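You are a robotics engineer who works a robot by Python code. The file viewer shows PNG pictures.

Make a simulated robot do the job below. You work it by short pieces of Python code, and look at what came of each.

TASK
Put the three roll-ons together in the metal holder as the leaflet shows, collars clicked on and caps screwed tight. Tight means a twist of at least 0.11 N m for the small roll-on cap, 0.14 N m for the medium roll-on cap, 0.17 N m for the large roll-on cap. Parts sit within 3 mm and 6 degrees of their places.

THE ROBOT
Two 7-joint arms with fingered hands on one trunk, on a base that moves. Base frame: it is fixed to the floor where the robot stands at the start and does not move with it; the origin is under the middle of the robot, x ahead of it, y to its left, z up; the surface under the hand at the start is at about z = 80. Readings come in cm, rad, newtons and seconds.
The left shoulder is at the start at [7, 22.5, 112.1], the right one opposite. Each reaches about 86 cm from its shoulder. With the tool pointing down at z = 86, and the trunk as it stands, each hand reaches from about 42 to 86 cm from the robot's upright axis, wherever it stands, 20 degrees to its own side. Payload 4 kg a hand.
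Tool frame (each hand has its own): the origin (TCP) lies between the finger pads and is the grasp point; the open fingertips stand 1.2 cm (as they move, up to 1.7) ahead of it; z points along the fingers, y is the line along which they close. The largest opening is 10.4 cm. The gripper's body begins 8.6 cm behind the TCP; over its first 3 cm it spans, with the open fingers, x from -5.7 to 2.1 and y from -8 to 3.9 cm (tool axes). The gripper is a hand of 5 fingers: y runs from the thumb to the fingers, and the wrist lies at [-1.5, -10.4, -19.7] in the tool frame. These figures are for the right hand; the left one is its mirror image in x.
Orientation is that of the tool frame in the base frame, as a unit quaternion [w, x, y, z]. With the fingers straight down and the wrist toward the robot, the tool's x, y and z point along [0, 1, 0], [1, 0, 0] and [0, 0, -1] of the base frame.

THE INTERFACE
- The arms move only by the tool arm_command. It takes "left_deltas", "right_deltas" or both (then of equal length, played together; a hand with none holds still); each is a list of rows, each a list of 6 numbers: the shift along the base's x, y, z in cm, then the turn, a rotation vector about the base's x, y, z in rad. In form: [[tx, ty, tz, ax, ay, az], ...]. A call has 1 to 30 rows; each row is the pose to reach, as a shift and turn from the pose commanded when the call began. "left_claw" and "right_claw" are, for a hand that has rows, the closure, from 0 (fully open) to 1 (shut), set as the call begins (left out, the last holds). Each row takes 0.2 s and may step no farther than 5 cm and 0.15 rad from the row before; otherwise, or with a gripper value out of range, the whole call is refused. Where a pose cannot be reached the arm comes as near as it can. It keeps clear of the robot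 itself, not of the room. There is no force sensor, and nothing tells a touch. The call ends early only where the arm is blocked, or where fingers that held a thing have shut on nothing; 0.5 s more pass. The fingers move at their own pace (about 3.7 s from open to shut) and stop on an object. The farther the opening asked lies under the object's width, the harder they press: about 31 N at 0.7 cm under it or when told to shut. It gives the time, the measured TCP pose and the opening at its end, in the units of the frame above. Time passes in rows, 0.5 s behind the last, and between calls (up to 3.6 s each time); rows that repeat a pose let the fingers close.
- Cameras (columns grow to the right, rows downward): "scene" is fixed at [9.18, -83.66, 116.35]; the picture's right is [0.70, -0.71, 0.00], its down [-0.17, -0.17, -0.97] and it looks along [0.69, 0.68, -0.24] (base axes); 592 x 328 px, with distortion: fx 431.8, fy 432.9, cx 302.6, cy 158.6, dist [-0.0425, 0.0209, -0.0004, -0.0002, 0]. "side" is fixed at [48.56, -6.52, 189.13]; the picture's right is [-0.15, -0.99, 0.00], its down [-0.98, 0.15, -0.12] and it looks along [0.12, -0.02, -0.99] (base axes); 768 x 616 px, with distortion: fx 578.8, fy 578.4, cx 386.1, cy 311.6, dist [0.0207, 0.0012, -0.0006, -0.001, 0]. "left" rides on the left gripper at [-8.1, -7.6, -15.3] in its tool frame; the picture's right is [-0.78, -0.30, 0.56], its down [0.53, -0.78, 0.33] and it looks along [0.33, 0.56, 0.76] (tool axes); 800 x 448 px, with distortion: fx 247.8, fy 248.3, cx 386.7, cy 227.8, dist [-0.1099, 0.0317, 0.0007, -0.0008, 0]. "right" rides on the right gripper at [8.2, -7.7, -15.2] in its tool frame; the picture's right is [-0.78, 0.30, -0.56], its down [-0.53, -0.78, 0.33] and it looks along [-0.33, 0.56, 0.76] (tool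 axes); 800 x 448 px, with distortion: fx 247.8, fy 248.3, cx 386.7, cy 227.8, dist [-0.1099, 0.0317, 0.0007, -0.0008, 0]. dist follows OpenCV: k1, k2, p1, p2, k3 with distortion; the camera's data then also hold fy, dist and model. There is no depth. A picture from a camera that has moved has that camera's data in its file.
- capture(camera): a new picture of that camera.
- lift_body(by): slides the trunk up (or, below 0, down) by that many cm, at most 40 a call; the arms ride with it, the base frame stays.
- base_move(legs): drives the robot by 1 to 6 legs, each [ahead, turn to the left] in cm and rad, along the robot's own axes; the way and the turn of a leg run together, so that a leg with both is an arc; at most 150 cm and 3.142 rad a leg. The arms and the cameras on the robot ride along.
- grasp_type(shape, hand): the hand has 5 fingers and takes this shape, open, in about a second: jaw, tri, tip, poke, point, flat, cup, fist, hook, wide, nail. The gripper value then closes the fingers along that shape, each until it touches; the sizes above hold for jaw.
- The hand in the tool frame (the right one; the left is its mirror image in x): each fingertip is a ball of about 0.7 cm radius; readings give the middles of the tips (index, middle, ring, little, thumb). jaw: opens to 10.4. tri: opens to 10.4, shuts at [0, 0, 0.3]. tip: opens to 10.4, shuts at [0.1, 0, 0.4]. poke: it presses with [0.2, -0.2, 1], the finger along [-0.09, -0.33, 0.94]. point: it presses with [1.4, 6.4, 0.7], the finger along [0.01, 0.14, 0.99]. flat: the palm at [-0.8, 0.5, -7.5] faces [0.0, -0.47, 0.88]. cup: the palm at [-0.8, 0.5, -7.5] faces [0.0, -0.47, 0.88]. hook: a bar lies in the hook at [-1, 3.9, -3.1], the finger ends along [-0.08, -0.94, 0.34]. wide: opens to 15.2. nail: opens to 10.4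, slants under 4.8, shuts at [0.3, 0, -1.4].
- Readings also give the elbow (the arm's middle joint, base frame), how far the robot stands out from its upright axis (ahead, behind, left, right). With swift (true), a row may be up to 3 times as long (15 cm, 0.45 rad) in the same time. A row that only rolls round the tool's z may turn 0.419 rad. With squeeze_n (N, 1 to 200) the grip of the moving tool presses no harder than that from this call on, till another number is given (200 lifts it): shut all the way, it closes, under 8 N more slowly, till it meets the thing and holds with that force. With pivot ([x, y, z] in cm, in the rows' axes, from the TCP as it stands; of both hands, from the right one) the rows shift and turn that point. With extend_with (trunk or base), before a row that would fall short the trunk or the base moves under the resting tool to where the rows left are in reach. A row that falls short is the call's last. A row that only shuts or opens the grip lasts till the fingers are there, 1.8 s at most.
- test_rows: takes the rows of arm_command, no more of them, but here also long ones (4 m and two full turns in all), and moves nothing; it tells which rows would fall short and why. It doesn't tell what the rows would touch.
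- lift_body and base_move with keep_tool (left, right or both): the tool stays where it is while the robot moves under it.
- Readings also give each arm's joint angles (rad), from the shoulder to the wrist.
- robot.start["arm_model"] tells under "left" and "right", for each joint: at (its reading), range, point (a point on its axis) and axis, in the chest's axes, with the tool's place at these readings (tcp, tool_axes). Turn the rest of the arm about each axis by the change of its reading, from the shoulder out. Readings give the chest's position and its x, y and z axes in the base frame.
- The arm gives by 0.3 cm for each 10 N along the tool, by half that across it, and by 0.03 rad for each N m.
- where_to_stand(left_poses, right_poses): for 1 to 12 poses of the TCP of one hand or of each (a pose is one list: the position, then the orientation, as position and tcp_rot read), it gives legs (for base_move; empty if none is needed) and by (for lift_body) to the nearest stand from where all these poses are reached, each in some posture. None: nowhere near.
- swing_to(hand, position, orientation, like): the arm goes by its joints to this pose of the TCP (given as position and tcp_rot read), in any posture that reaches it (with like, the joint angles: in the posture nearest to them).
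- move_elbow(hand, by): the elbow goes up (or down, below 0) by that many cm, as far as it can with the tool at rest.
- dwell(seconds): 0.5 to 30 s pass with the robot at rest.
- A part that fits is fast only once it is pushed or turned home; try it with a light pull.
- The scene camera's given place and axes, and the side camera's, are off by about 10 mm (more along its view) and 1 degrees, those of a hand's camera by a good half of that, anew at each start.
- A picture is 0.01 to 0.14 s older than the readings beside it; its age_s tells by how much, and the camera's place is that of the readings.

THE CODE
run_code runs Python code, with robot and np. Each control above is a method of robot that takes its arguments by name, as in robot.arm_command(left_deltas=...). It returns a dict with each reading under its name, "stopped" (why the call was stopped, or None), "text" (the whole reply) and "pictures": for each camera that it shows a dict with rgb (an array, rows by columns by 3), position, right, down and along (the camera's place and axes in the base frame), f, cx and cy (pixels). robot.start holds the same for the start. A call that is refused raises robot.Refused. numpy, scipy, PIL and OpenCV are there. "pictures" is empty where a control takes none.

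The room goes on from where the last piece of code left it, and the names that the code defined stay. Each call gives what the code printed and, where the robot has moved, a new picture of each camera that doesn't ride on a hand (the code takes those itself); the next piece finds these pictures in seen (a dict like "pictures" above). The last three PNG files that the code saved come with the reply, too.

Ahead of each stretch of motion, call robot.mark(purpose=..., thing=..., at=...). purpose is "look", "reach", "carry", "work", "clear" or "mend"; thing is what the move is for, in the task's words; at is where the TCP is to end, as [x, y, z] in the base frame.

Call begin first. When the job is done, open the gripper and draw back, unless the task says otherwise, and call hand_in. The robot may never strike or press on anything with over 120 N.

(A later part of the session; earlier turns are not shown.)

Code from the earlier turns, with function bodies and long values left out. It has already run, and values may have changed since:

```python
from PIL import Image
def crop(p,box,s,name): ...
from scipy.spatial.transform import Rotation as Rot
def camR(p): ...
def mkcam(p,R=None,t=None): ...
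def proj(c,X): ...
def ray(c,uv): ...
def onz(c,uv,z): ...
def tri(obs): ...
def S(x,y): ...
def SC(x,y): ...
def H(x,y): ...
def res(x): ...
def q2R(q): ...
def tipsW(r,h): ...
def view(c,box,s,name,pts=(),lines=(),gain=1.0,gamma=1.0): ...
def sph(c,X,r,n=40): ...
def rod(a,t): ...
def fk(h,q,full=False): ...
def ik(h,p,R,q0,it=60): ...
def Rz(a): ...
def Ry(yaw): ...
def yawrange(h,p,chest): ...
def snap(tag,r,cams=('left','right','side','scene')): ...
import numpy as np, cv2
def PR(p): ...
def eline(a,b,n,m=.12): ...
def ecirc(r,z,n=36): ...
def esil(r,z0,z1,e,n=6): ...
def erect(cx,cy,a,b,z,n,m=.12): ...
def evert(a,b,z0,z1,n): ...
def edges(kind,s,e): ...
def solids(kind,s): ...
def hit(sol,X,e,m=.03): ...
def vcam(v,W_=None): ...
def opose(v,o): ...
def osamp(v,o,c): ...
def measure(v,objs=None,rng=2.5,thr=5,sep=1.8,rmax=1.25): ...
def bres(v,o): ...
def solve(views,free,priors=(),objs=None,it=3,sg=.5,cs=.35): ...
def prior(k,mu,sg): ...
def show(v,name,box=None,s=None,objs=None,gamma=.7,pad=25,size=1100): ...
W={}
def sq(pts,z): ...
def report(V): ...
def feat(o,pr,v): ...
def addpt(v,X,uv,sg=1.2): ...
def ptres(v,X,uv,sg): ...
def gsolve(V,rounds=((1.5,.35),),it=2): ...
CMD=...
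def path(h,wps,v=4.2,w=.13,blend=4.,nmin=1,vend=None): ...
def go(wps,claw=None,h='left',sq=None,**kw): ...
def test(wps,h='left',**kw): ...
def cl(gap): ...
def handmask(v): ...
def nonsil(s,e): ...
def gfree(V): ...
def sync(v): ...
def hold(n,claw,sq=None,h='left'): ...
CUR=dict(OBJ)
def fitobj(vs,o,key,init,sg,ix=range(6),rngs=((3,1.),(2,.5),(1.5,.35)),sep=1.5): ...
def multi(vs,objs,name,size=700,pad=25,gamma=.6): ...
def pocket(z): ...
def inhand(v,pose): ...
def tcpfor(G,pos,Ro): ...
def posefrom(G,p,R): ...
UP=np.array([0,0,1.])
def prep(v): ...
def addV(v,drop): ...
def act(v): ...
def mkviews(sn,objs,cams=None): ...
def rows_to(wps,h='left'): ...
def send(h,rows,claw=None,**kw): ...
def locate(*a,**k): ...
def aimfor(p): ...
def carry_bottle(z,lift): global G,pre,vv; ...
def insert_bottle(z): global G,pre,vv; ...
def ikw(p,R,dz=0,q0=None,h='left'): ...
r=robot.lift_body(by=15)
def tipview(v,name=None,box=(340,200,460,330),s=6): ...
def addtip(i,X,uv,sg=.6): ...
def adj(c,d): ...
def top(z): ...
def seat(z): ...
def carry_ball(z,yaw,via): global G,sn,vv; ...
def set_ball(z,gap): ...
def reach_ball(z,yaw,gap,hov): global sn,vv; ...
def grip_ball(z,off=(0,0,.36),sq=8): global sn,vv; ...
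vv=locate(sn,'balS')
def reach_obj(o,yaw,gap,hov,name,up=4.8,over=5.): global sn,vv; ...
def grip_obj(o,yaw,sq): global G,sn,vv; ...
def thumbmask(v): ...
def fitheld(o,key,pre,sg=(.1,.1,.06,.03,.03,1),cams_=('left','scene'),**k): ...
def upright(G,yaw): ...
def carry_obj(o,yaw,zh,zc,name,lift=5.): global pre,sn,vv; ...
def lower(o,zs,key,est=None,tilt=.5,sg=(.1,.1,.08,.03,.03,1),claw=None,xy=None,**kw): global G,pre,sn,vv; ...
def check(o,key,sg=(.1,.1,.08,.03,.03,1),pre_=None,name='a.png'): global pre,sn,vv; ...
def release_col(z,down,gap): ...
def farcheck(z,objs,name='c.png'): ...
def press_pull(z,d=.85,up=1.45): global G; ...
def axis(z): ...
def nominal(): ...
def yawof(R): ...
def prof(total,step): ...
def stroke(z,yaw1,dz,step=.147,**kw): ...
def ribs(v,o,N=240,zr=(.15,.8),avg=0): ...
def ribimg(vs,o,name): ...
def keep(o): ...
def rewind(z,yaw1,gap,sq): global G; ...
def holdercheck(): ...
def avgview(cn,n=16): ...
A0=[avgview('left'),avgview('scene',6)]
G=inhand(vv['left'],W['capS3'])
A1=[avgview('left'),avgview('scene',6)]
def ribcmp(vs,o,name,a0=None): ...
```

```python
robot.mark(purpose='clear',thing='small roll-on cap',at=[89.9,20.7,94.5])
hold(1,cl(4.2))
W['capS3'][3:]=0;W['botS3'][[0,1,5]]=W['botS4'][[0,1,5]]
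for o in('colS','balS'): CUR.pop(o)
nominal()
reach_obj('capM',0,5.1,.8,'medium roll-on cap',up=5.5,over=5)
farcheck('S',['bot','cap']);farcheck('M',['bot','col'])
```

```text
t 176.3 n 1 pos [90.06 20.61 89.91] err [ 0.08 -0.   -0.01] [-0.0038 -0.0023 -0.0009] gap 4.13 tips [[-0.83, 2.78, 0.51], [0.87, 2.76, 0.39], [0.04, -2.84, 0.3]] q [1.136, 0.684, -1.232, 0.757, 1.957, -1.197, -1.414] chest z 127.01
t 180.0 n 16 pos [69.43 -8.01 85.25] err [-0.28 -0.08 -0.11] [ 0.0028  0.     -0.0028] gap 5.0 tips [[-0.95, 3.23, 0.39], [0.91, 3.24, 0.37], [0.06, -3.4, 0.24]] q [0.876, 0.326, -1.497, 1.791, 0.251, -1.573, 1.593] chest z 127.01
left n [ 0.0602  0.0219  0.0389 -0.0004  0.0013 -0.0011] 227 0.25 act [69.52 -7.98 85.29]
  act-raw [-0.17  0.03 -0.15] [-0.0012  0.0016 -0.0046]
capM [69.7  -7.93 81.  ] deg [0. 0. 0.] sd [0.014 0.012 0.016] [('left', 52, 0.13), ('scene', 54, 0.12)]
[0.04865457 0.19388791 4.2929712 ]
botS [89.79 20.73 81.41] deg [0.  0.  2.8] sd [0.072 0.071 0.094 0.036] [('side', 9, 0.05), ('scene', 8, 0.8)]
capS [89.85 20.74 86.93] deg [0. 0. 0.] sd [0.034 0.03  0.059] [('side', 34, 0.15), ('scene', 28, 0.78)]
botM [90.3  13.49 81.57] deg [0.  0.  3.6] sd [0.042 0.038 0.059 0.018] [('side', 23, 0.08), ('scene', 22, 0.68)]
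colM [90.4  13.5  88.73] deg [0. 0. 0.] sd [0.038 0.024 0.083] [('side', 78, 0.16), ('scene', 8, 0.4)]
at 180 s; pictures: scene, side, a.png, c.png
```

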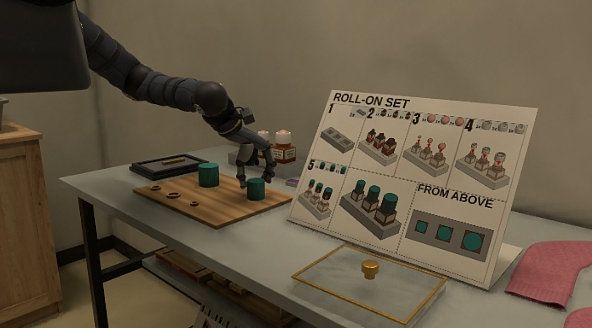

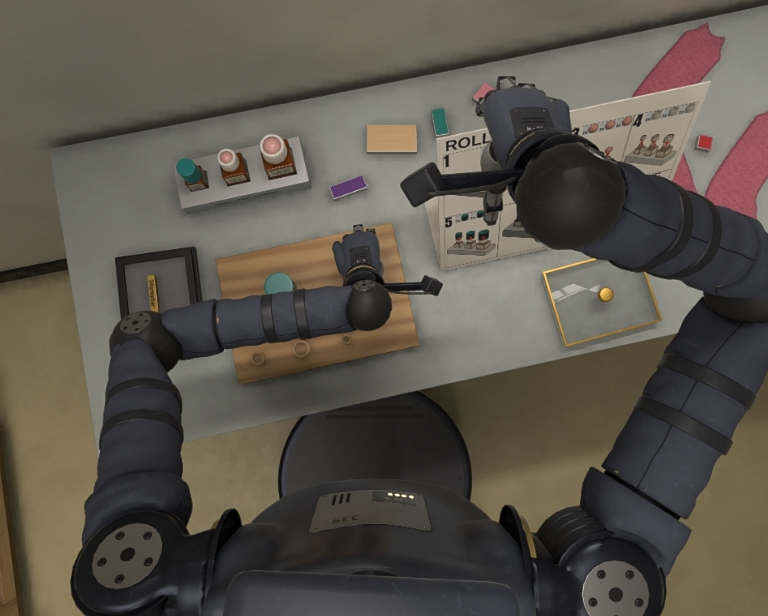

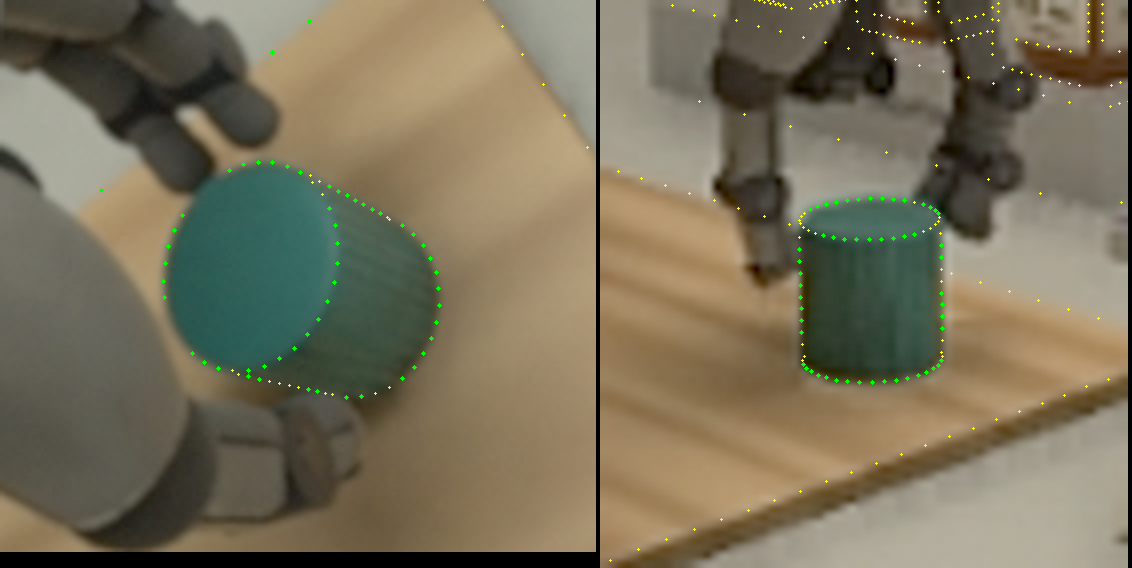

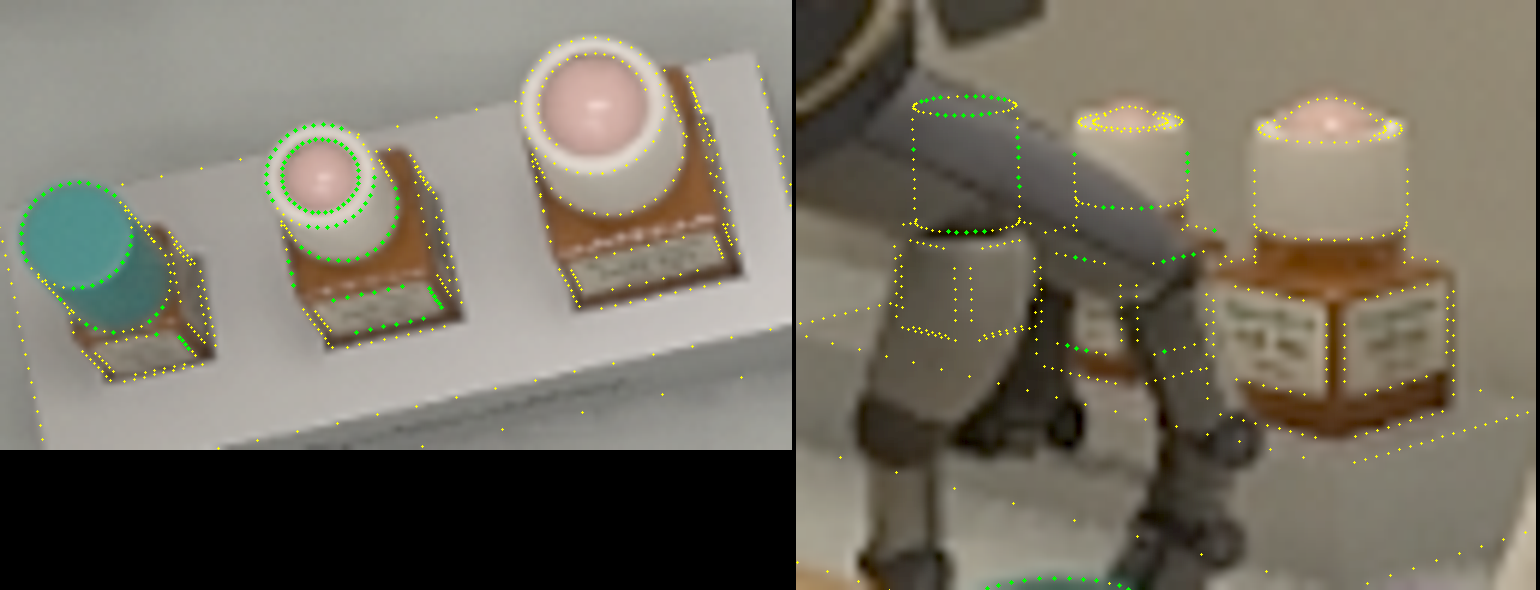

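```python
W['botM3'][:3]=[90.34,13.51,81.44];W['colM3'][:3]=[90.41,13.51,88.69]
grip_obj('capM',0,10)
assert np.abs(G[0][:2]).max()<.35 and 3<r['left_finger_gap']<3.8
G=inhand(vv['left'],np.r_[W['capM1'][:3]+2.0*(PR(W['capM1'])[:,2]-UP),0,0,0])
carry_obj('capM',68,W['colM3'][2]+2.28+.55,W['colM3'][2]+2.28+2.7,'medium roll-on cap',lift=7)
```

```text
t 180.8 n 3 pos [69.88 -7.83 84.72] err [0.18 0.1  0.16] [ 0.0014  0.0014 -0.0042] gap 5.0 tips [[-0.95, 3.23, 0.39], [0.91, 3.24, 0.37], [0.06, -3.4, 0.24]] q [0.88, 0.328, -1.513, 1.768, 0.253, -1.546, 1.602] chest z 127.04
t 182.3 n 1 pos [69.87 -7.84 84.74] err [0.17 0.09 0.18] [ 0.0014  0.0014 -0.0042] gap 3.53 tips [[-0.9, 2.39, 0.43], [0.87, 2.38, 0.36], [0.05, -2.52, 0.33]] q [0.88, 0.328, -1.513, 1.768, 0.253, -1.546, 1.602] chest z 127.04
left n [ 0.0173 -0.0095 -0.0431 -0.0011  0.0008 -0.0002] 238 0.2 act [69.88 -7.87 84.64]
  act-raw [ 0.01  0.08 -0.07] [-0.0009  0.0035 -0.0085]
capM [69.91 -7.91 81.  ] deg [0.4 0.9 0. ] sd [0.031 0.021 0.029 0.007 0.008] [('left', 33, 0.16)]
[-0.04286323  0.03698508  3.6352135 ]
t 186.0 n 16 pos [90.27 13.5  95.1 ] err [-0.03  0.03 -0.06] [ 0.0017 -0.001  -0.0026] gap 3.39 tips [[-0.9, 2.39, 0.43], [0.87, 2.38, 0.36], [0.05, -2.52, 0.33]] q [1.154, 0.389, -1.194, 1.147, 0.534, -1.852, 1.92] chest z 127.04
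left n [ 0.0329 -0.0277  0.0379  0.0003  0.0017  0.0015] 235 0.21 act [90.33 13.49 95.06]
  act-raw [ 0.09  0.08 -0.15] [ 0.0004 -0.0002 -0.0014]
capM [90.34 13.53 91.4 ] deg [-0.2  0.8 68.2] sd [0.025 0.025 0.036 0.01  0.01 ] [('left', 37, 0.14), ('scene', 32, 0.12)]
  inhand [0.   0.03 3.66] pred [90.4  13.54 91.42] [0.2 0.1]
axis [90.375 13.51 ]
at 186 s; pictures: scene, side, b.png, a.png
```

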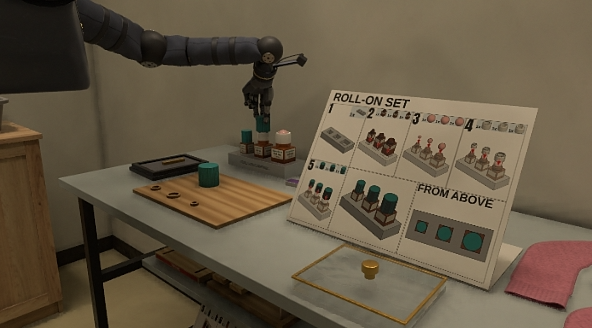

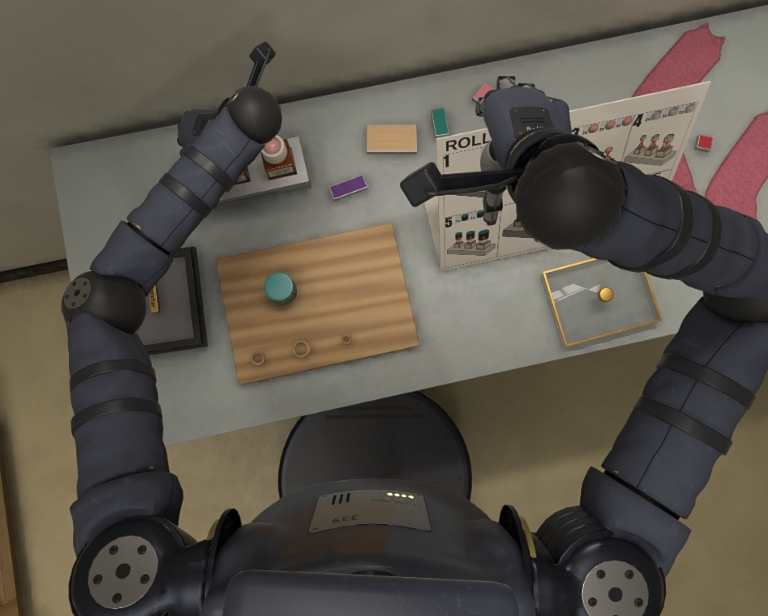

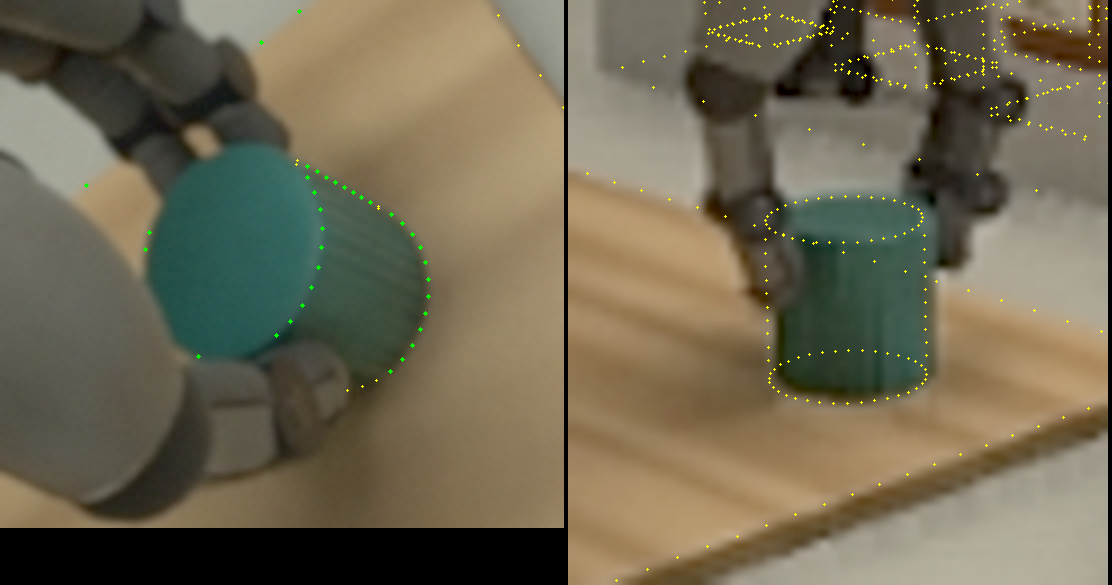

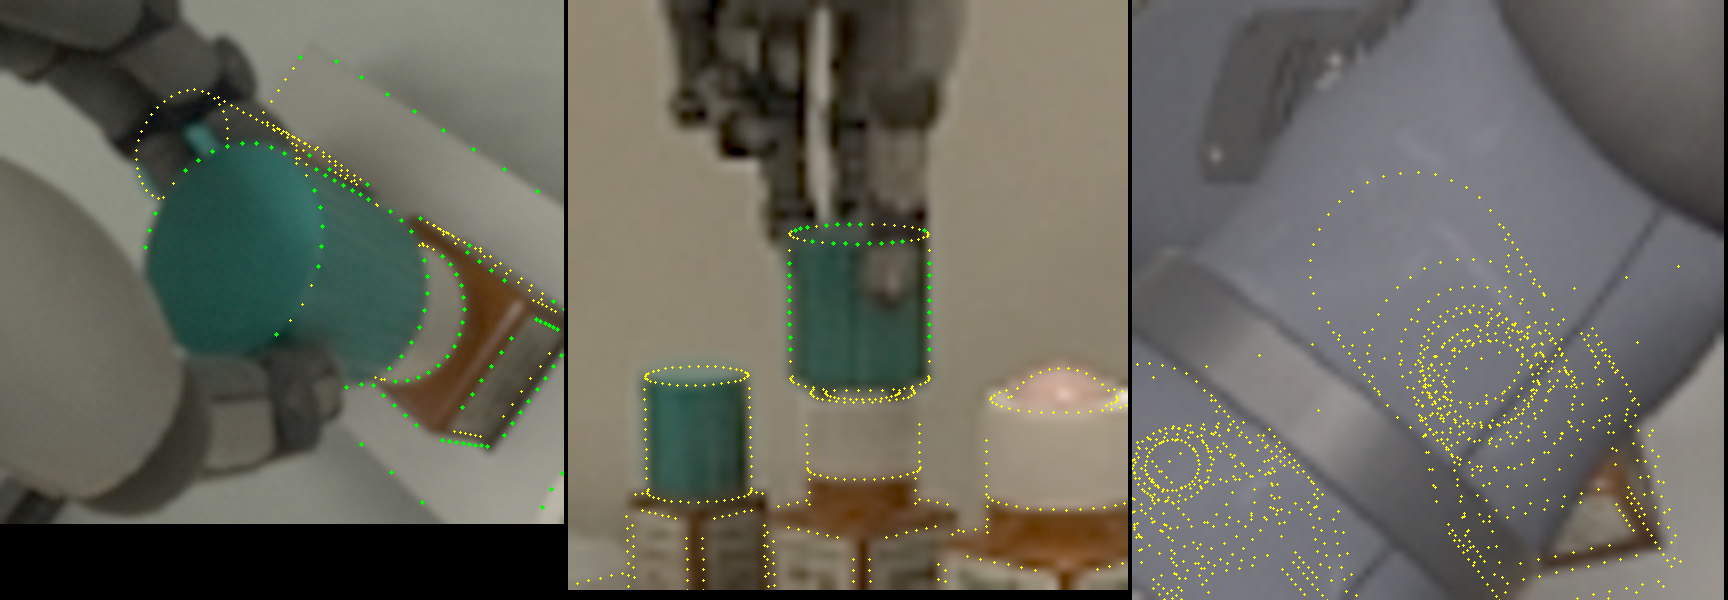

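```python
fitobj([vv['scene']],'capS','capS3',np.r_[89.8,20.72,86.97,0,0,0],[.03,.03,.1,1,1,1],ix=range(3))
lower('capM',[91.2,90.95,90.55,90.0,89.3,88.7,88.3,88.0,87.8],'capM3')
```

```text
capS [89.8  20.72 86.91] deg [0. 0. 0.] sd [0.027 0.028 0.065] [('scene', 31, 0.46)]
t 188.2 n 9 pos [90.31 13.57 91.71] err [-0.03  0.09  0.25] [-0.0047 -0.0023 -0.0022] gap 3.4 tips [[-0.9, 2.39, 0.43], [0.81, 2.28, 0.46], [0.05, -2.52, 0.33]] q [1.103, 0.372, -1.199, 1.101, 0.503, -1.782, 1.939] chest z 126.96
left n [ 0.0955 -0.0285 -0.0933  0.0002  0.0015  0.0012] 200 0.21 act [90.3  13.46 91.65]
  act-raw [0.05 0.07 0.04] [-0.0045  0.     -0.002 ]
capM [90.36 13.52 88.  ] deg [-0.1  0.1 68.2] sd [0.039 0.041 0.036 0.012 0.011] [('left', 37, 0.27), ('scene', 41, 0.26)]
  inhand [-0.01  0.08  3.65] pred [90.33 13.48 87.99] [-0.3  0. ]
botM [90.37 13.48 81.46] deg [0.1 0.  2.8] sd [0.035 0.033 0.04  0.005 0.005 0.012] [('left', 28, 0.27), ('scene', 30, 0.09)]
axis [90.38 13.51] base over bottle 6.54 neck 8.1
at 188 s; pictures: scene, side, a.png
```

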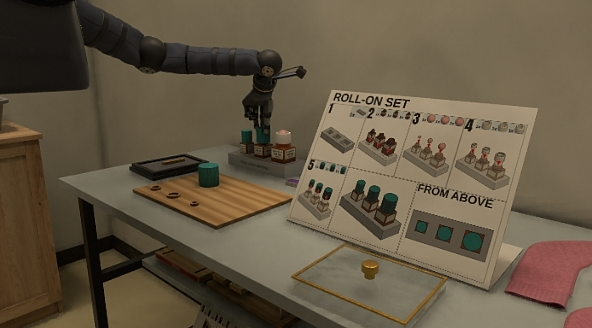

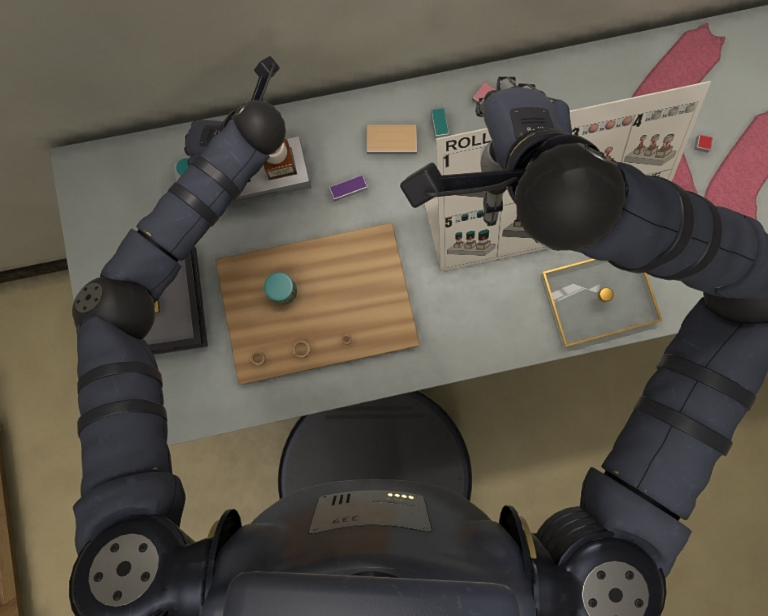

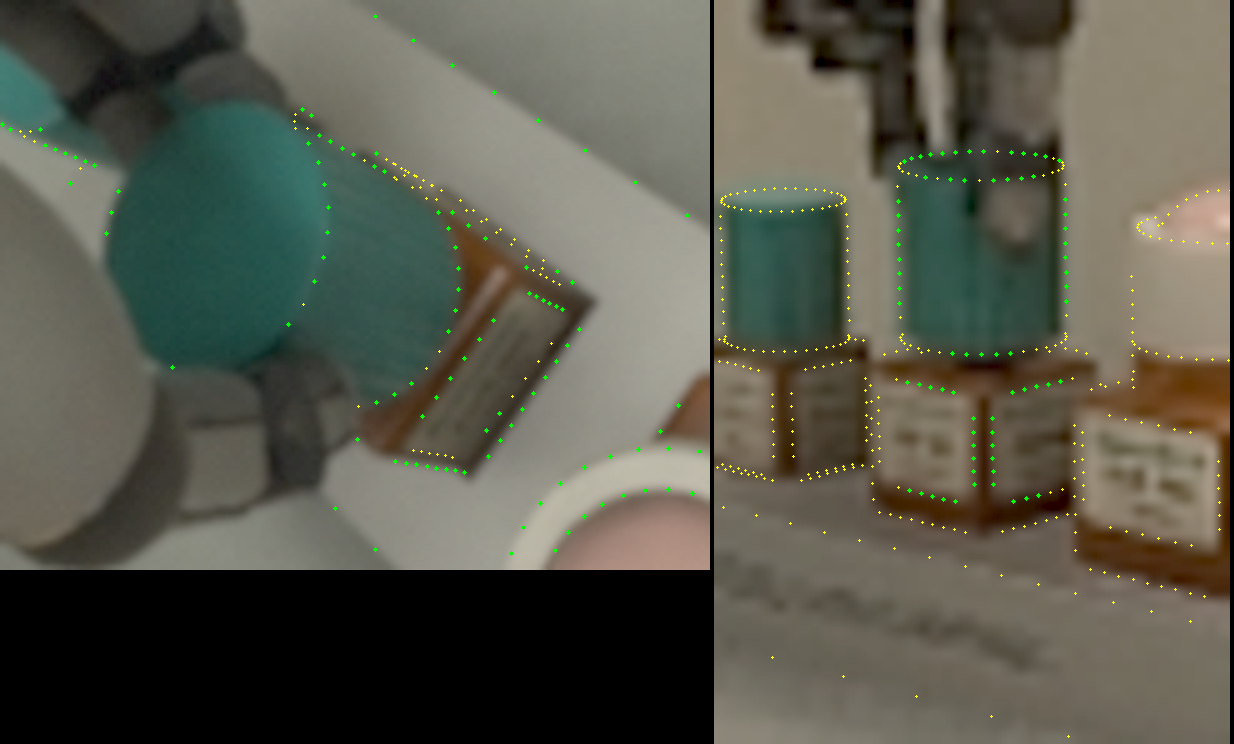

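```python
robot.mark(purpose='work',thing='medium roll-on cap',at=[90.3,13.5,91.1])
G=inhand(vv['left'],W['capM3'])
def lag(): return Rot.from_matrix(q2R(r['left_tcp_rot'])@CMD['left'][1].T).as_rotvec()[2]
def turn(z,y1,dz):
    o='cap'+z;stroke(z,y1,dz);L=lag();check(o,o+'3',sg=(.1,.1,.2,.02,.02,1));holdercheck();print('LAG',round(L,4));return L
L=turn('M',-77,-.06)
if L<.002:
    rewind('M',68,4.8,10);L=turn('M',-77,-.17)
```

```text
g [-0.04  0.08  0.  ] centre [90.34 13.51] pocket [90.32 13.54] tilt [-0.    -0.002 -0.   ]
t 192.4 n 20 pos [90.42 13.46 91.61] err [ 0.08 -0.16  0.18] [-0.0056  0.0035 -0.0005] gap 3.46 tips [[-0.9, 2.39, 0.43], [0.81, 2.28, 0.46], [0.05, -2.52, 0.33]] q [1.134, 0.634, -1.194, 0.904, 1.826, -1.115, -1.145] chest z 126.91
left n [-0.0483  0.0502 -0.0027 -0.0002  0.0011  0.0013] 316 0.24 act [90.37 13.57 91.52]
  act-raw [ 0.05  0.   -0.03] [-0.003   0.0021 -0.0006]
capM [90.29 13.53 87.94] deg [  0.2  -0.  -76.7] sd [0.023 0.027 0.029 0.008 0.006] [('left', 40, 0.21), ('scene', 41, 0.1)]
  inhand [-0.06  0.    3.58] pred [90.36 13.47 87.87] [-0.3 -0.1]
botM [90.28 13.54 81.48] deg [-0.   0.1  3.3] sd [0.026 0.031 0.043 0.005 0.004 0.008] [('left', 45, 0.13), ('scene', 29, 0.22)]
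axis [90.38 13.51] base over bottle 6.46 neck 8.1
hol [90.39 12.77 83.66] deg [0.  0.  4.2] sd [0.016 0.025 0.003] [('side', 62, 0.08)]
   was [90.38 12.75] 4.2
LAG -0.0005
t 193.9 n 1 pos [90.32 13.52 91.48] err [-0.02 -0.1   0.05] [-0.0039  0.0057  0.0017] gap 4.8 tips [[-0.88, 3.05, 0.39], [0.87, 3.13, 0.36], [-0.05, -3.15, 0.3]] q [1.134, 0.632, -1.194, 0.902, 1.822, -1.115, -1.143] chest z 126.95
t 196.6 n 11 pos [90.19 13.56 91.67] err [-0.05 -0.03  0.17] [0.0027 0.0035 0.0017] gap 4.82 tips [[-0.88, 3.05, 0.39], [0.87, 3.13, 0.36], [-0.05, -3.15, 0.3]] q [1.11, 0.372, -1.216, 1.093, 0.518, -1.785, 1.941] chest z 127.11
t 198.3 n 1 pos [90.21 13.56 91.62] err [-0.03 -0.03  0.12] [0.0051 0.0051 0.0017] gap 3.56 tips [[-0.91, 2.35, 0.43], [0.92, 2.21, 0.34], [0.05, -2.8, 0.3]] q [1.112, 0.372, -1.218, 1.091, 0.518, -1.784, 1.939] chest z 127.1
left n [ 0.1237 -0.0282 -0.0446 -0.0003  0.0011  0.0009] 195 0.22 act [90.24 13.68 91.5 ]
  act-raw [ 0.02  0.14 -0.12] [ 0.0043  0.0041 -0.0004]
capM [90.38 13.55 87.89] deg [  0.6  -0.3 -76.7] sd [0.038 0.043 0.036 0.011 0.011] [('left', 36, 0.32), ('scene', 40, 0.17)]
  inhand [-0.2  -0.07  3.61] pred [90.29 13.53 87.94] [ 0.2 -0. ]
botM [90.39 13.48 81.47] deg [ 0.1 -0.   2.6] sd [0.033 0.033 0.041 0.005 0.005 0.012] [('left', 30, 0.22), ('scene', 25, 0.09)]
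axis [90.38 13.51] base over bottle 6.42 neck 8.1
g [-0.18 -0.1   0.  ] centre [90.37 13.43] pocket [90.32 13.54] tilt [-0.     0.006 -0.   ]
t 202.7 n 20 pos [90.45 13.37 91.41] err [-0.06 -0.11  0.08] [-0.0093  0.0022 -0.0005] gap 3.43 tips [[-0.89, 2.31, 0.41], [0.92, 2.21, 0.34], [0.03, -2.68, 0.31]] q [1.127, 0.628, -1.187, 0.901, 1.815, -1.108, -1.15] chest z 127.13
left n [ 0.0195  0.0354 -0.0256  0.      0.0009  0.0008] 313 0.24 act [90.51 13.43 91.39]
  act-raw [ 0.01  0.   -0.06] [-0.0056  0.0012 -0.0015]
capM [90.26 13.51 87.86] deg [ -0.2  -0.2 138.2] sd [0.024 0.028 0.028 0.009 0.006] [('left', 38, 0.14), ('scene', 45, 0.11)]
  inhand [-0.23 -0.16  3.53] pred [90.3  13.43 87.78] [-0.9  0.3]
botM [90.27 13.54 81.49] deg [0.  0.  3.5] sd [0.026 0.03  0.043 0.005 0.004 0.008] [('left', 45, 0.11), ('scene', 29, 0.19)]
axis [90.38 13.51] base over bottle 6.37 neck 8.1
hol [90.39 12.77 83.66] deg [0.  0.  4.2] sd [0.017 0.025 0.003] [('side', 61, 0.07)]
   was [90.38 12.75] 4.2
LAG -0.0005
at 203 s; pictures: scene, side, a.png
```

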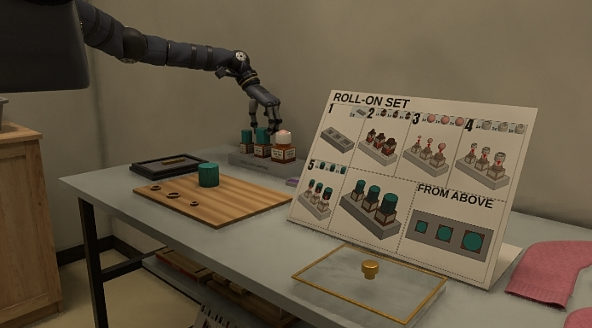

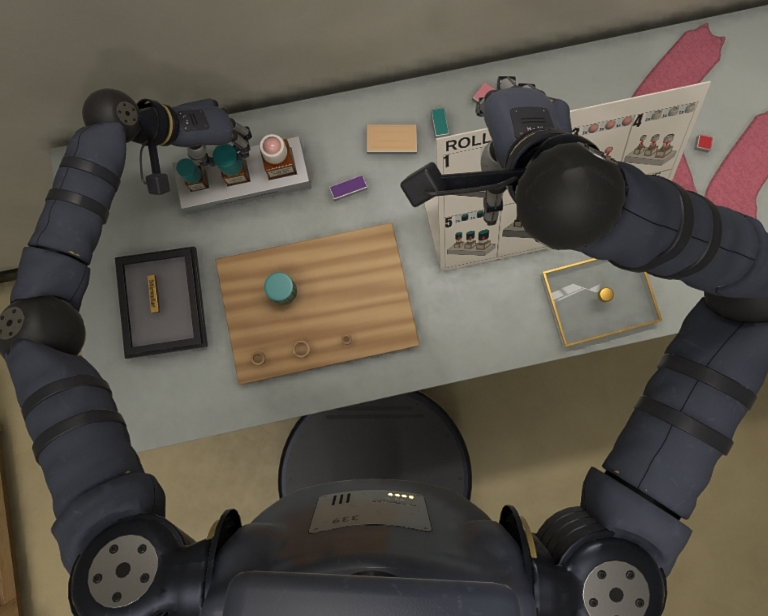

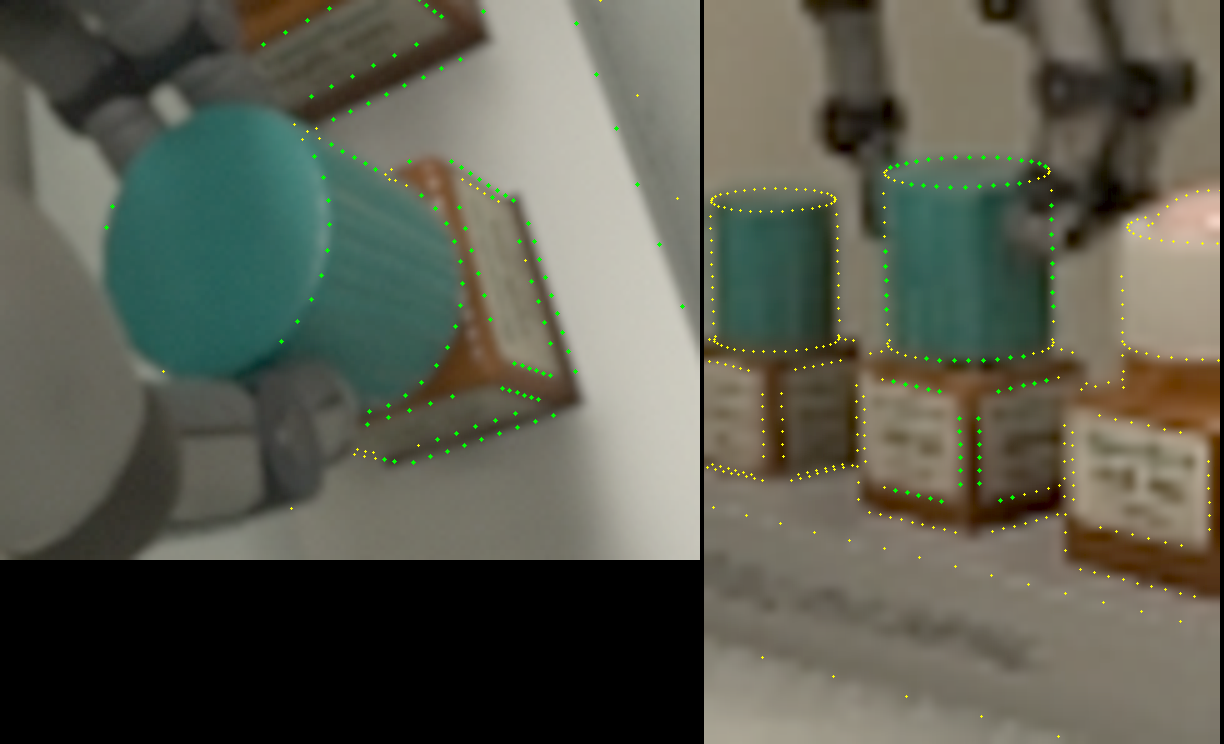

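```python
for i in range(2):
    rewind('M',68,4.8,10);L=turn('M',-75,-.17)
    if L>.002: break
```

```text
t 204.2 n 1 pos [90.51 13.51 91.18] err [-0.    0.03 -0.15] [-0.0073  0.0025  0.0017] gap 4.77 tips [[-0.93, 3.11, 0.41], [0.86, 3.15, 0.45], [0.03, -3.17, 0.31]] q [1.127, 0.628, -1.189, 0.901, 1.812, -1.107, -1.147] chest z 127.13
t 206.9 n 11 pos [90.12 13.59 91.41] err [-0.11  0.01 -0.01] [-0.0023 -0.0016 -0.0045] gap 4.77 tips [[-0.93, 3.11, 0.41], [0.86, 3.15, 0.45], [0.03, -3.17, 0.31]] q [1.117, 0.377, -1.236, 1.096, 0.532, -1.772, 1.951] chest z 126.88
t 208.4 n 1 pos [90.1  13.59 91.39] err [-0.13  0.01 -0.03] [ 0.      0.     -0.0065] gap 3.39 tips [[-0.94, 2.49, 0.37], [0.95, 2.3, 0.38], [0.03, -2.54, 0.26]] q [1.115, 0.377, -1.236, 1.098, 0.532, -1.77, 1.95] chest z 126.88
left n [ 0.0939 -0.0834 -0.052  -0.0002  0.0014  0.0011] 197 0.26 act [90.28 13.58 91.33]
  act-raw [ 0.08  0.05 -0.21] [-0.0011 -0.002  -0.007 ]
capM [90.35 13.55 87.83] deg [ -0.2   0.1 138.2] sd [0.038 0.045 0.038 0.01  0.011] [('left', 35, 0.28), ('scene', 46, 0.31)]
  inhand [-0.07 -0.    3.49] pred [90.26 13.51 87.86] [-0.2 -0.2]
botM [90.37 13.52 81.49] deg [ 0.  -0.   2.9] sd [0.031 0.029 0.039 0.004 0.005 0.01 ] [('left', 34, 0.17), ('scene', 30, 0.09)]
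axis [90.38 13.51] base over bottle 6.34 neck 8.1
g [-0.07  0.01  0.  ] centre [90.29 13.57] pocket [90.32 13.54] tilt [-0.     0.006 -0.   ]
t 212.7 n 19 pos [90.36 13.62 91.21] err [-0.03  0.05 -0.04] [-0.0052  0.0005 -0.0012] gap 3.33 tips [[-0.94, 2.49, 0.37], [0.95, 2.3, 0.38], [0.03, -2.54, 0.26]] q [1.129, 0.651, -1.211, 0.941, 1.817, -1.072, -1.103] chest z 126.92
left n [ 0.0114  0.0449 -0.011  -0.0006  0.0014  0.0001] 312 0.27 act [90.38 13.57 91.26]
  act-raw [ 0.02  0.06 -0.11] [-0.0036 -0.0005 -0.004 ]
capM [90.33 13.52 87.7 ] deg [ 0.1 -0.1 -4.6] sd [0.025 0.029 0.029 0.009 0.006] [('left', 43, 0.22), ('scene', 38, 0.17)]
  inhand [-0.07  0.02  3.55] pred [90.33 13.54 87.76] [ 0.  -0.1]
botM [90.29 13.56 81.48] deg [0.  0.1 3.7] sd [0.027 0.03  0.041 0.005 0.004 0.008] [('left', 42, 0.13), ('scene', 30, 0.13)]
axis [90.38 13.51] base over bottle 6.22 neck 8.1
hol [90.39 12.77 83.66] deg [0.  0.  4.2] sd [0.017 0.025 0.003] [('side', 63, 0.08)]
   was [90.38 12.75] 4.2
LAG -0.0012
t 214.2 n 1 pos [90.39 13.61 91.24] err [ 0.    0.04 -0.01] [-0.0032  0.0008 -0.0012] gap 4.72 tips [[-0.96, 3.1, 0.42], [0.94, 3.08, 0.37], [0.02, -3.2, 0.37]] q [1.129, 0.651, -1.211, 0.939, 1.815, -1.072, -1.101] chest z 126.93
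t 216.9 n 11 pos [90.28 13.6  91.23] err [ 0.02  0.01 -0.03] [ 0.002  -0.0004  0.0017] gap 4.72 tips [[-0.96, 3.1, 0.42], [0.79, 3.11, 0.38], [0.02, -3.2, 0.37]] q [1.108, 0.37, -1.22, 1.087, 0.515, -1.772, 1.944] chest z 126.91
t 218.4 n 1 pos [90.27 13.6  91.19] err [ 0.01  0.01 -0.07] [ 0.002  -0.0004 -0.0002] gap 3.49 tips [[-0.9, 2.31, 0.37], [0.91, 2.33, 0.35], [0.07, -2.54, 0.31]] q [1.107, 0.37, -1.22, 1.087, 0.517, -1.772, 1.943] chest z 126.91
left n [ 0.0646 -0.0476 -0.0137 -0.0002  0.0015  0.    ] 198 0.25 act [90.32 13.56 91.16]
  act-raw [ 0.08  0.03 -0.22] [ 0.0007 -0.0009 -0.0024]
capM [90.35 13.57 87.67] deg [ 0.5 -0.2 -4.6] sd [0.035 0.042 0.04  0.011 0.011] [('left', 35, 0.23), ('scene', 41, 0.23)]
  inhand [-0.04  0.02  3.49] pred [90.33 13.52 87.7 ] [ 0.1 -0.1]
botM [90.41 13.5  81.47] deg [ 0.1 -0.   1.3] sd [0.03  0.031 0.041 0.005 0.005 0.01 ] [('left', 39, 0.25), ('scene', 29, 0.14)]
axis [90.38 13.51] base over bottle 6.2 neck 8.1
g [-0.03 -0.01  0.  ] centre [90.29 13.57] pocket [90.32 13.54] tilt [ 0.     0.006 -0.   ]
t 222.7 n 19 pos [90.42 13.5  91.19] err [ 0.07 -0.04  0.1 ] [-0.0073  0.0023  0.007 ] gap 3.28 tips [[-0.87, 2.37, 0.42], [0.93, 2.16, 0.26], [0.3, -2.52, 0.29]] q [1.136, 0.654, -1.236, 0.941, 1.833, -1.058, -1.098] chest z 126.9
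left n [-0.017   0.0652 -0.0644 -0.0005  0.0011  0.0003] 313 0.25 act [90.43 13.56 91.11]
  act-raw [ 0.11  0.08 -0.1 ] [-0.0041  0.001   0.0047]
capM [90.17 13.49 87.65] deg [   0.3   -1.9 -147.2] sd [0.028 0.032 0.028 0.009 0.007] [('left', 36, 0.27), ('scene', 41, 0.11)]
  inhand [-0.28 -0.01  3.47] pred [90.41 13.53 87.63] [-0.7 -0.1]
botM [90.17 13.54 81.48] deg [ 0.  -0.2  3.9] sd [0.032 0.032 0.043 0.005 0.005 0.009] [('left', 39, 0.34), ('scene', 30, 0.28)]
axis [90.38 13.51] base over bottle 6.16 neck 8.1
hol [90.38 12.77 83.66] deg [0.  0.  4.2] sd [0.016 0.024 0.003] [('side', 62, 0.06)]
   was [90.38 12.75] 4.2
LAG 0.007
at 223 s; pictures: scene, side, a.png
```

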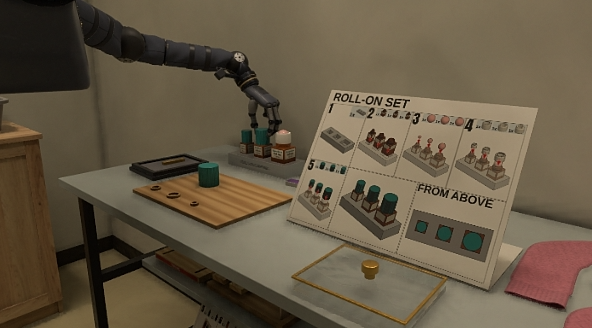

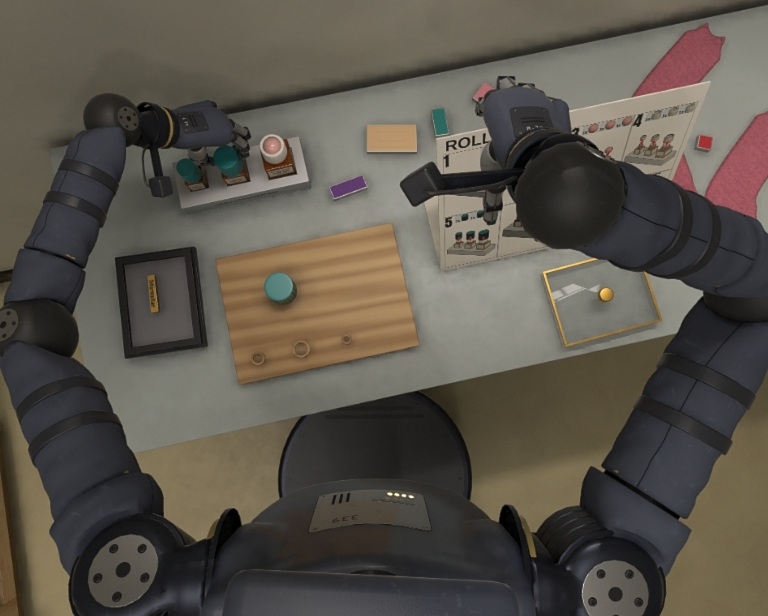

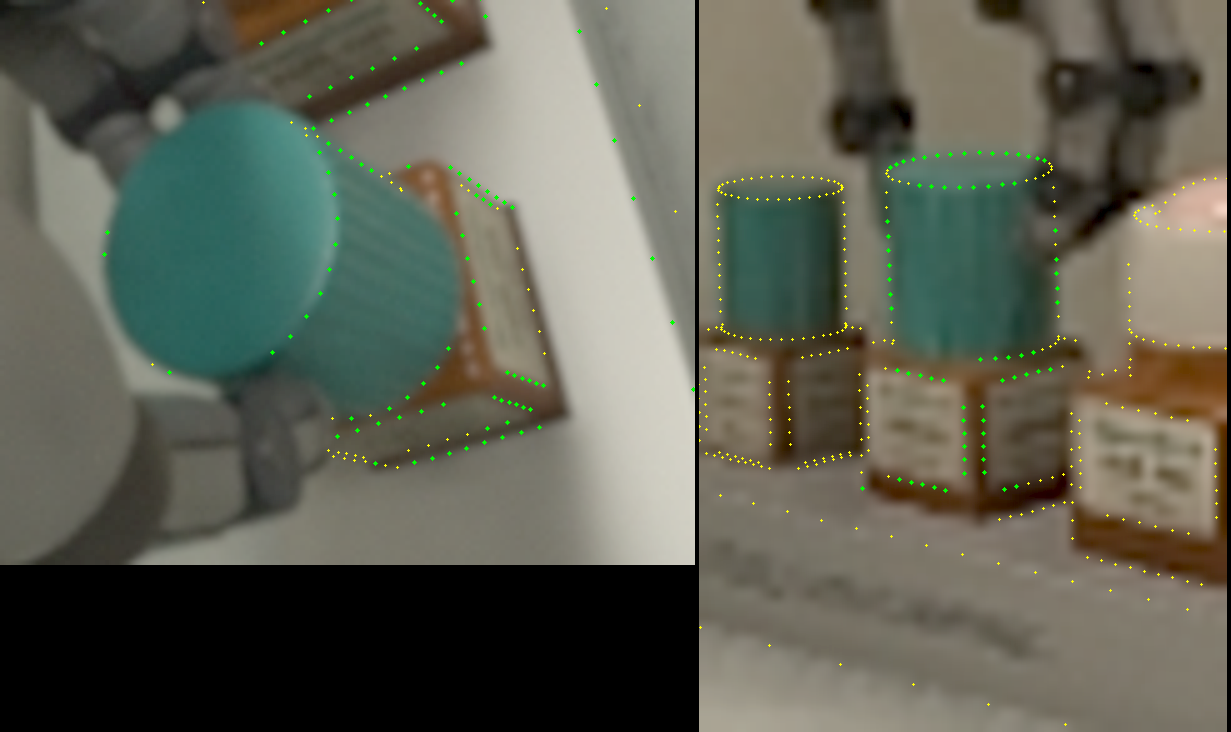

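```python
def tiltcheck(z):
    vs=[vv['left'],vv['scene']]
    fitobj(vs,'bot'+z,'bot'+z+'4',W['bot'+z+'3'],[.15,.15,.2,.04,.04,.05]);CUR['bot'+z]='bot'+z+'3'
tiltcheck('M')
robot.mark(purpose='clear',thing='medium roll-on cap',at=[90.3,13.5,96.5])
hold(1,cl(5.0));print('lag after release',lag())
check('capM','capM3',pre_=np.r_[90.3,13.5,87.6,0,0,0]);tiltcheck('M')
```

```text
botM [90.1  13.69 81.52] deg [1.1 0.1 4.6] sd [0.073 0.065 0.047 0.013 0.013 0.009] [('left', 47, 0.45), ('scene', 29, 0.29)]
t 224.2 n 1 pos [90.21 13.58 91.12] err [-0.14  0.04  0.03] [-0.0056  0.0045  0.0011] gap 5.0 tips [[-0.96, 3.14, 0.41], [0.91, 3.2, 0.43], [0.05, -3.24, 0.22]] q [1.136, 0.653, -1.236, 0.939, 1.833, -1.061, -1.1] chest z 126.9
lag after release 0.001057029080409084
left n [ 0.0676  0.018  -0.0515  0.0002  0.0007  0.0002] 313 0.27 act [90.34 13.57 91.06]
  act-raw [ 0.01  0.1  -0.15] [-0.002   0.0026  0.0001]
capM [90.26 13.55 87.62] deg [-0.4 -0.2  0. ] sd [0.028 0.03  0.026 0.008 0.007] [('left', 43, 0.27), ('scene', 37, 0.05)]
  inhand [-0.09 -0.    3.44] pred [90.3 13.5 87.6] [0. 0.]
botM [90.25 13.58 81.46] deg [-0.1 -0.   4.5] sd [0.027 0.032 0.043 0.005 0.004 0.008] [('left', 39, 0.09), ('scene', 29, 0.16)]
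axis [90.38 13.51] base over bottle 6.16 neck 8.1
botM [90.25 13.56 81.47] deg [-0.3 -0.   4.5] sd [0.046 0.061 0.046 0.012 0.009 0.008] [('left', 42, 0.09), ('scene', 29, 0.22)]
at 224 s; pictures: scene, side, a.png
```

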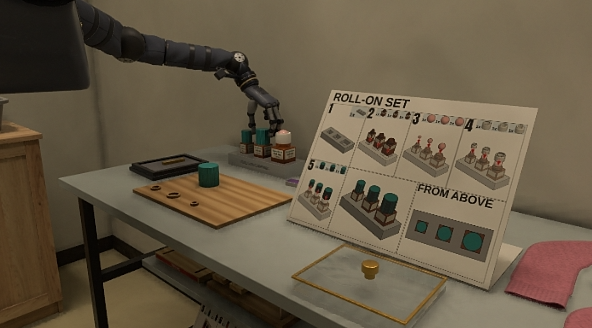

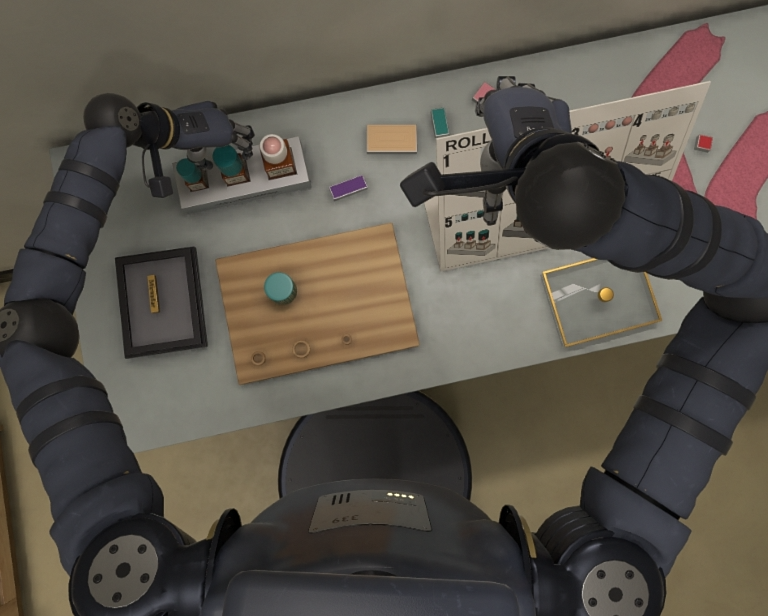

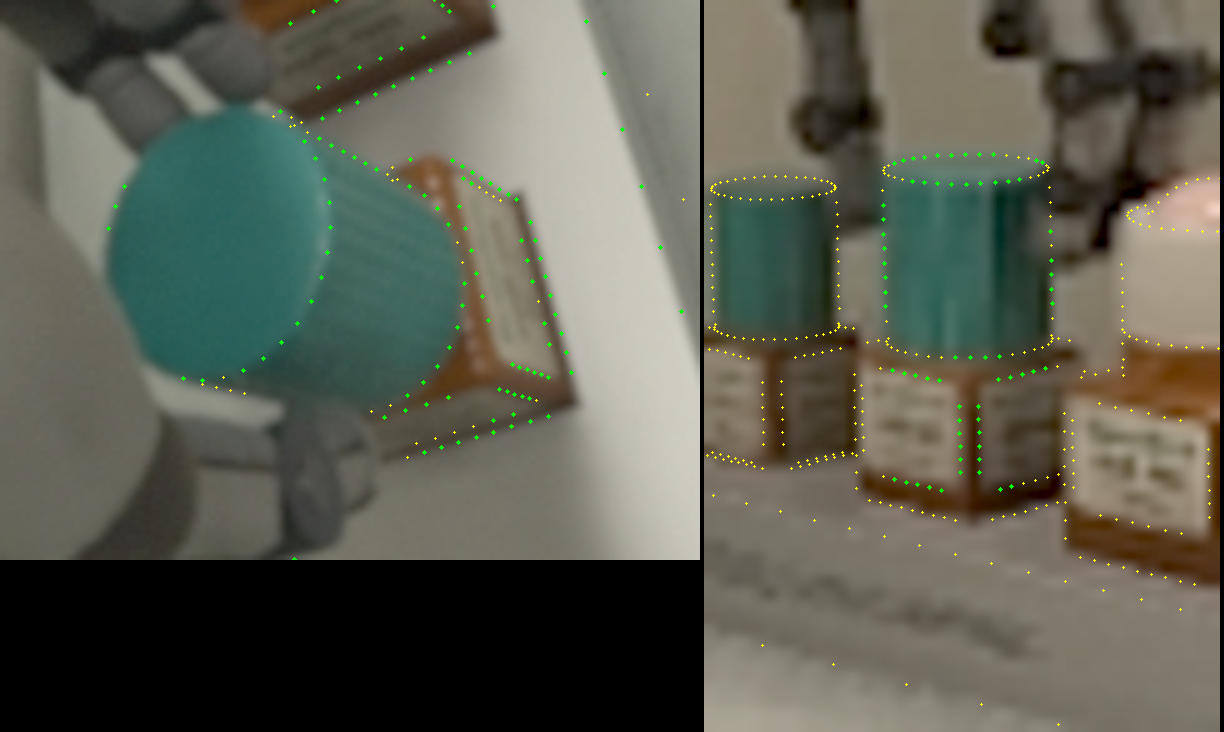

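```python
W['capM3'][3:]=0;W['botM3'][[0,1,5]]=W['botM4'][[0,1,5]]
for o in('colM','balM'): CUR.pop(o)
nominal()
reach_obj('capL',0,6.1,.8,'large roll-on cap',up=5.3,over=5)
farcheck('L',['bot','col'])
```

```text
t 227.7 n 15 pos [67.57  8.37 86.11] err [ 0.06 -0.02 -0.06] [-0.     -0.0028 -0.0028] gap 6.04 tips [[-0.92, 3.82, 0.36], [0.81, 3.69, 0.48], [0.02, -3.83, 0.34]] q [0.759, 0.843, -1.431, 2.155, 0.213, -1.422, 1.543] chest z 126.88
left n [ 0.0418  0.0087 -0.0523 -0.0012  0.0019  0.0003] 391 0.28 act [67.61  8.39 86.  ]
  act-raw [ 0.14  0.02 -0.23] [-0.0009 -0.0019 -0.0037]
capL [67.5   8.41 81.  ] deg [0. 0. 0.] sd [0.014 0.011 0.016] [('left', 44, 0.19), ('scene', 61, 0.12)]
[ 0.01726461 -0.12244283  5.005235  ]
botL [90.87  5.33 81.49] deg [-0.   0.   4.8] sd [0.03  0.044 0.033 0.016] [('side', 32, 0.12), ('scene', 35, 0.06)]
colL [90.98  5.38 89.07] deg [0. 0. 0.] sd [0.025 0.019 0.044] [('side', 61, 0.09), ('scene', 22, 0.12)]
at 228 s; pictures: scene, side, a.png, c.png
```

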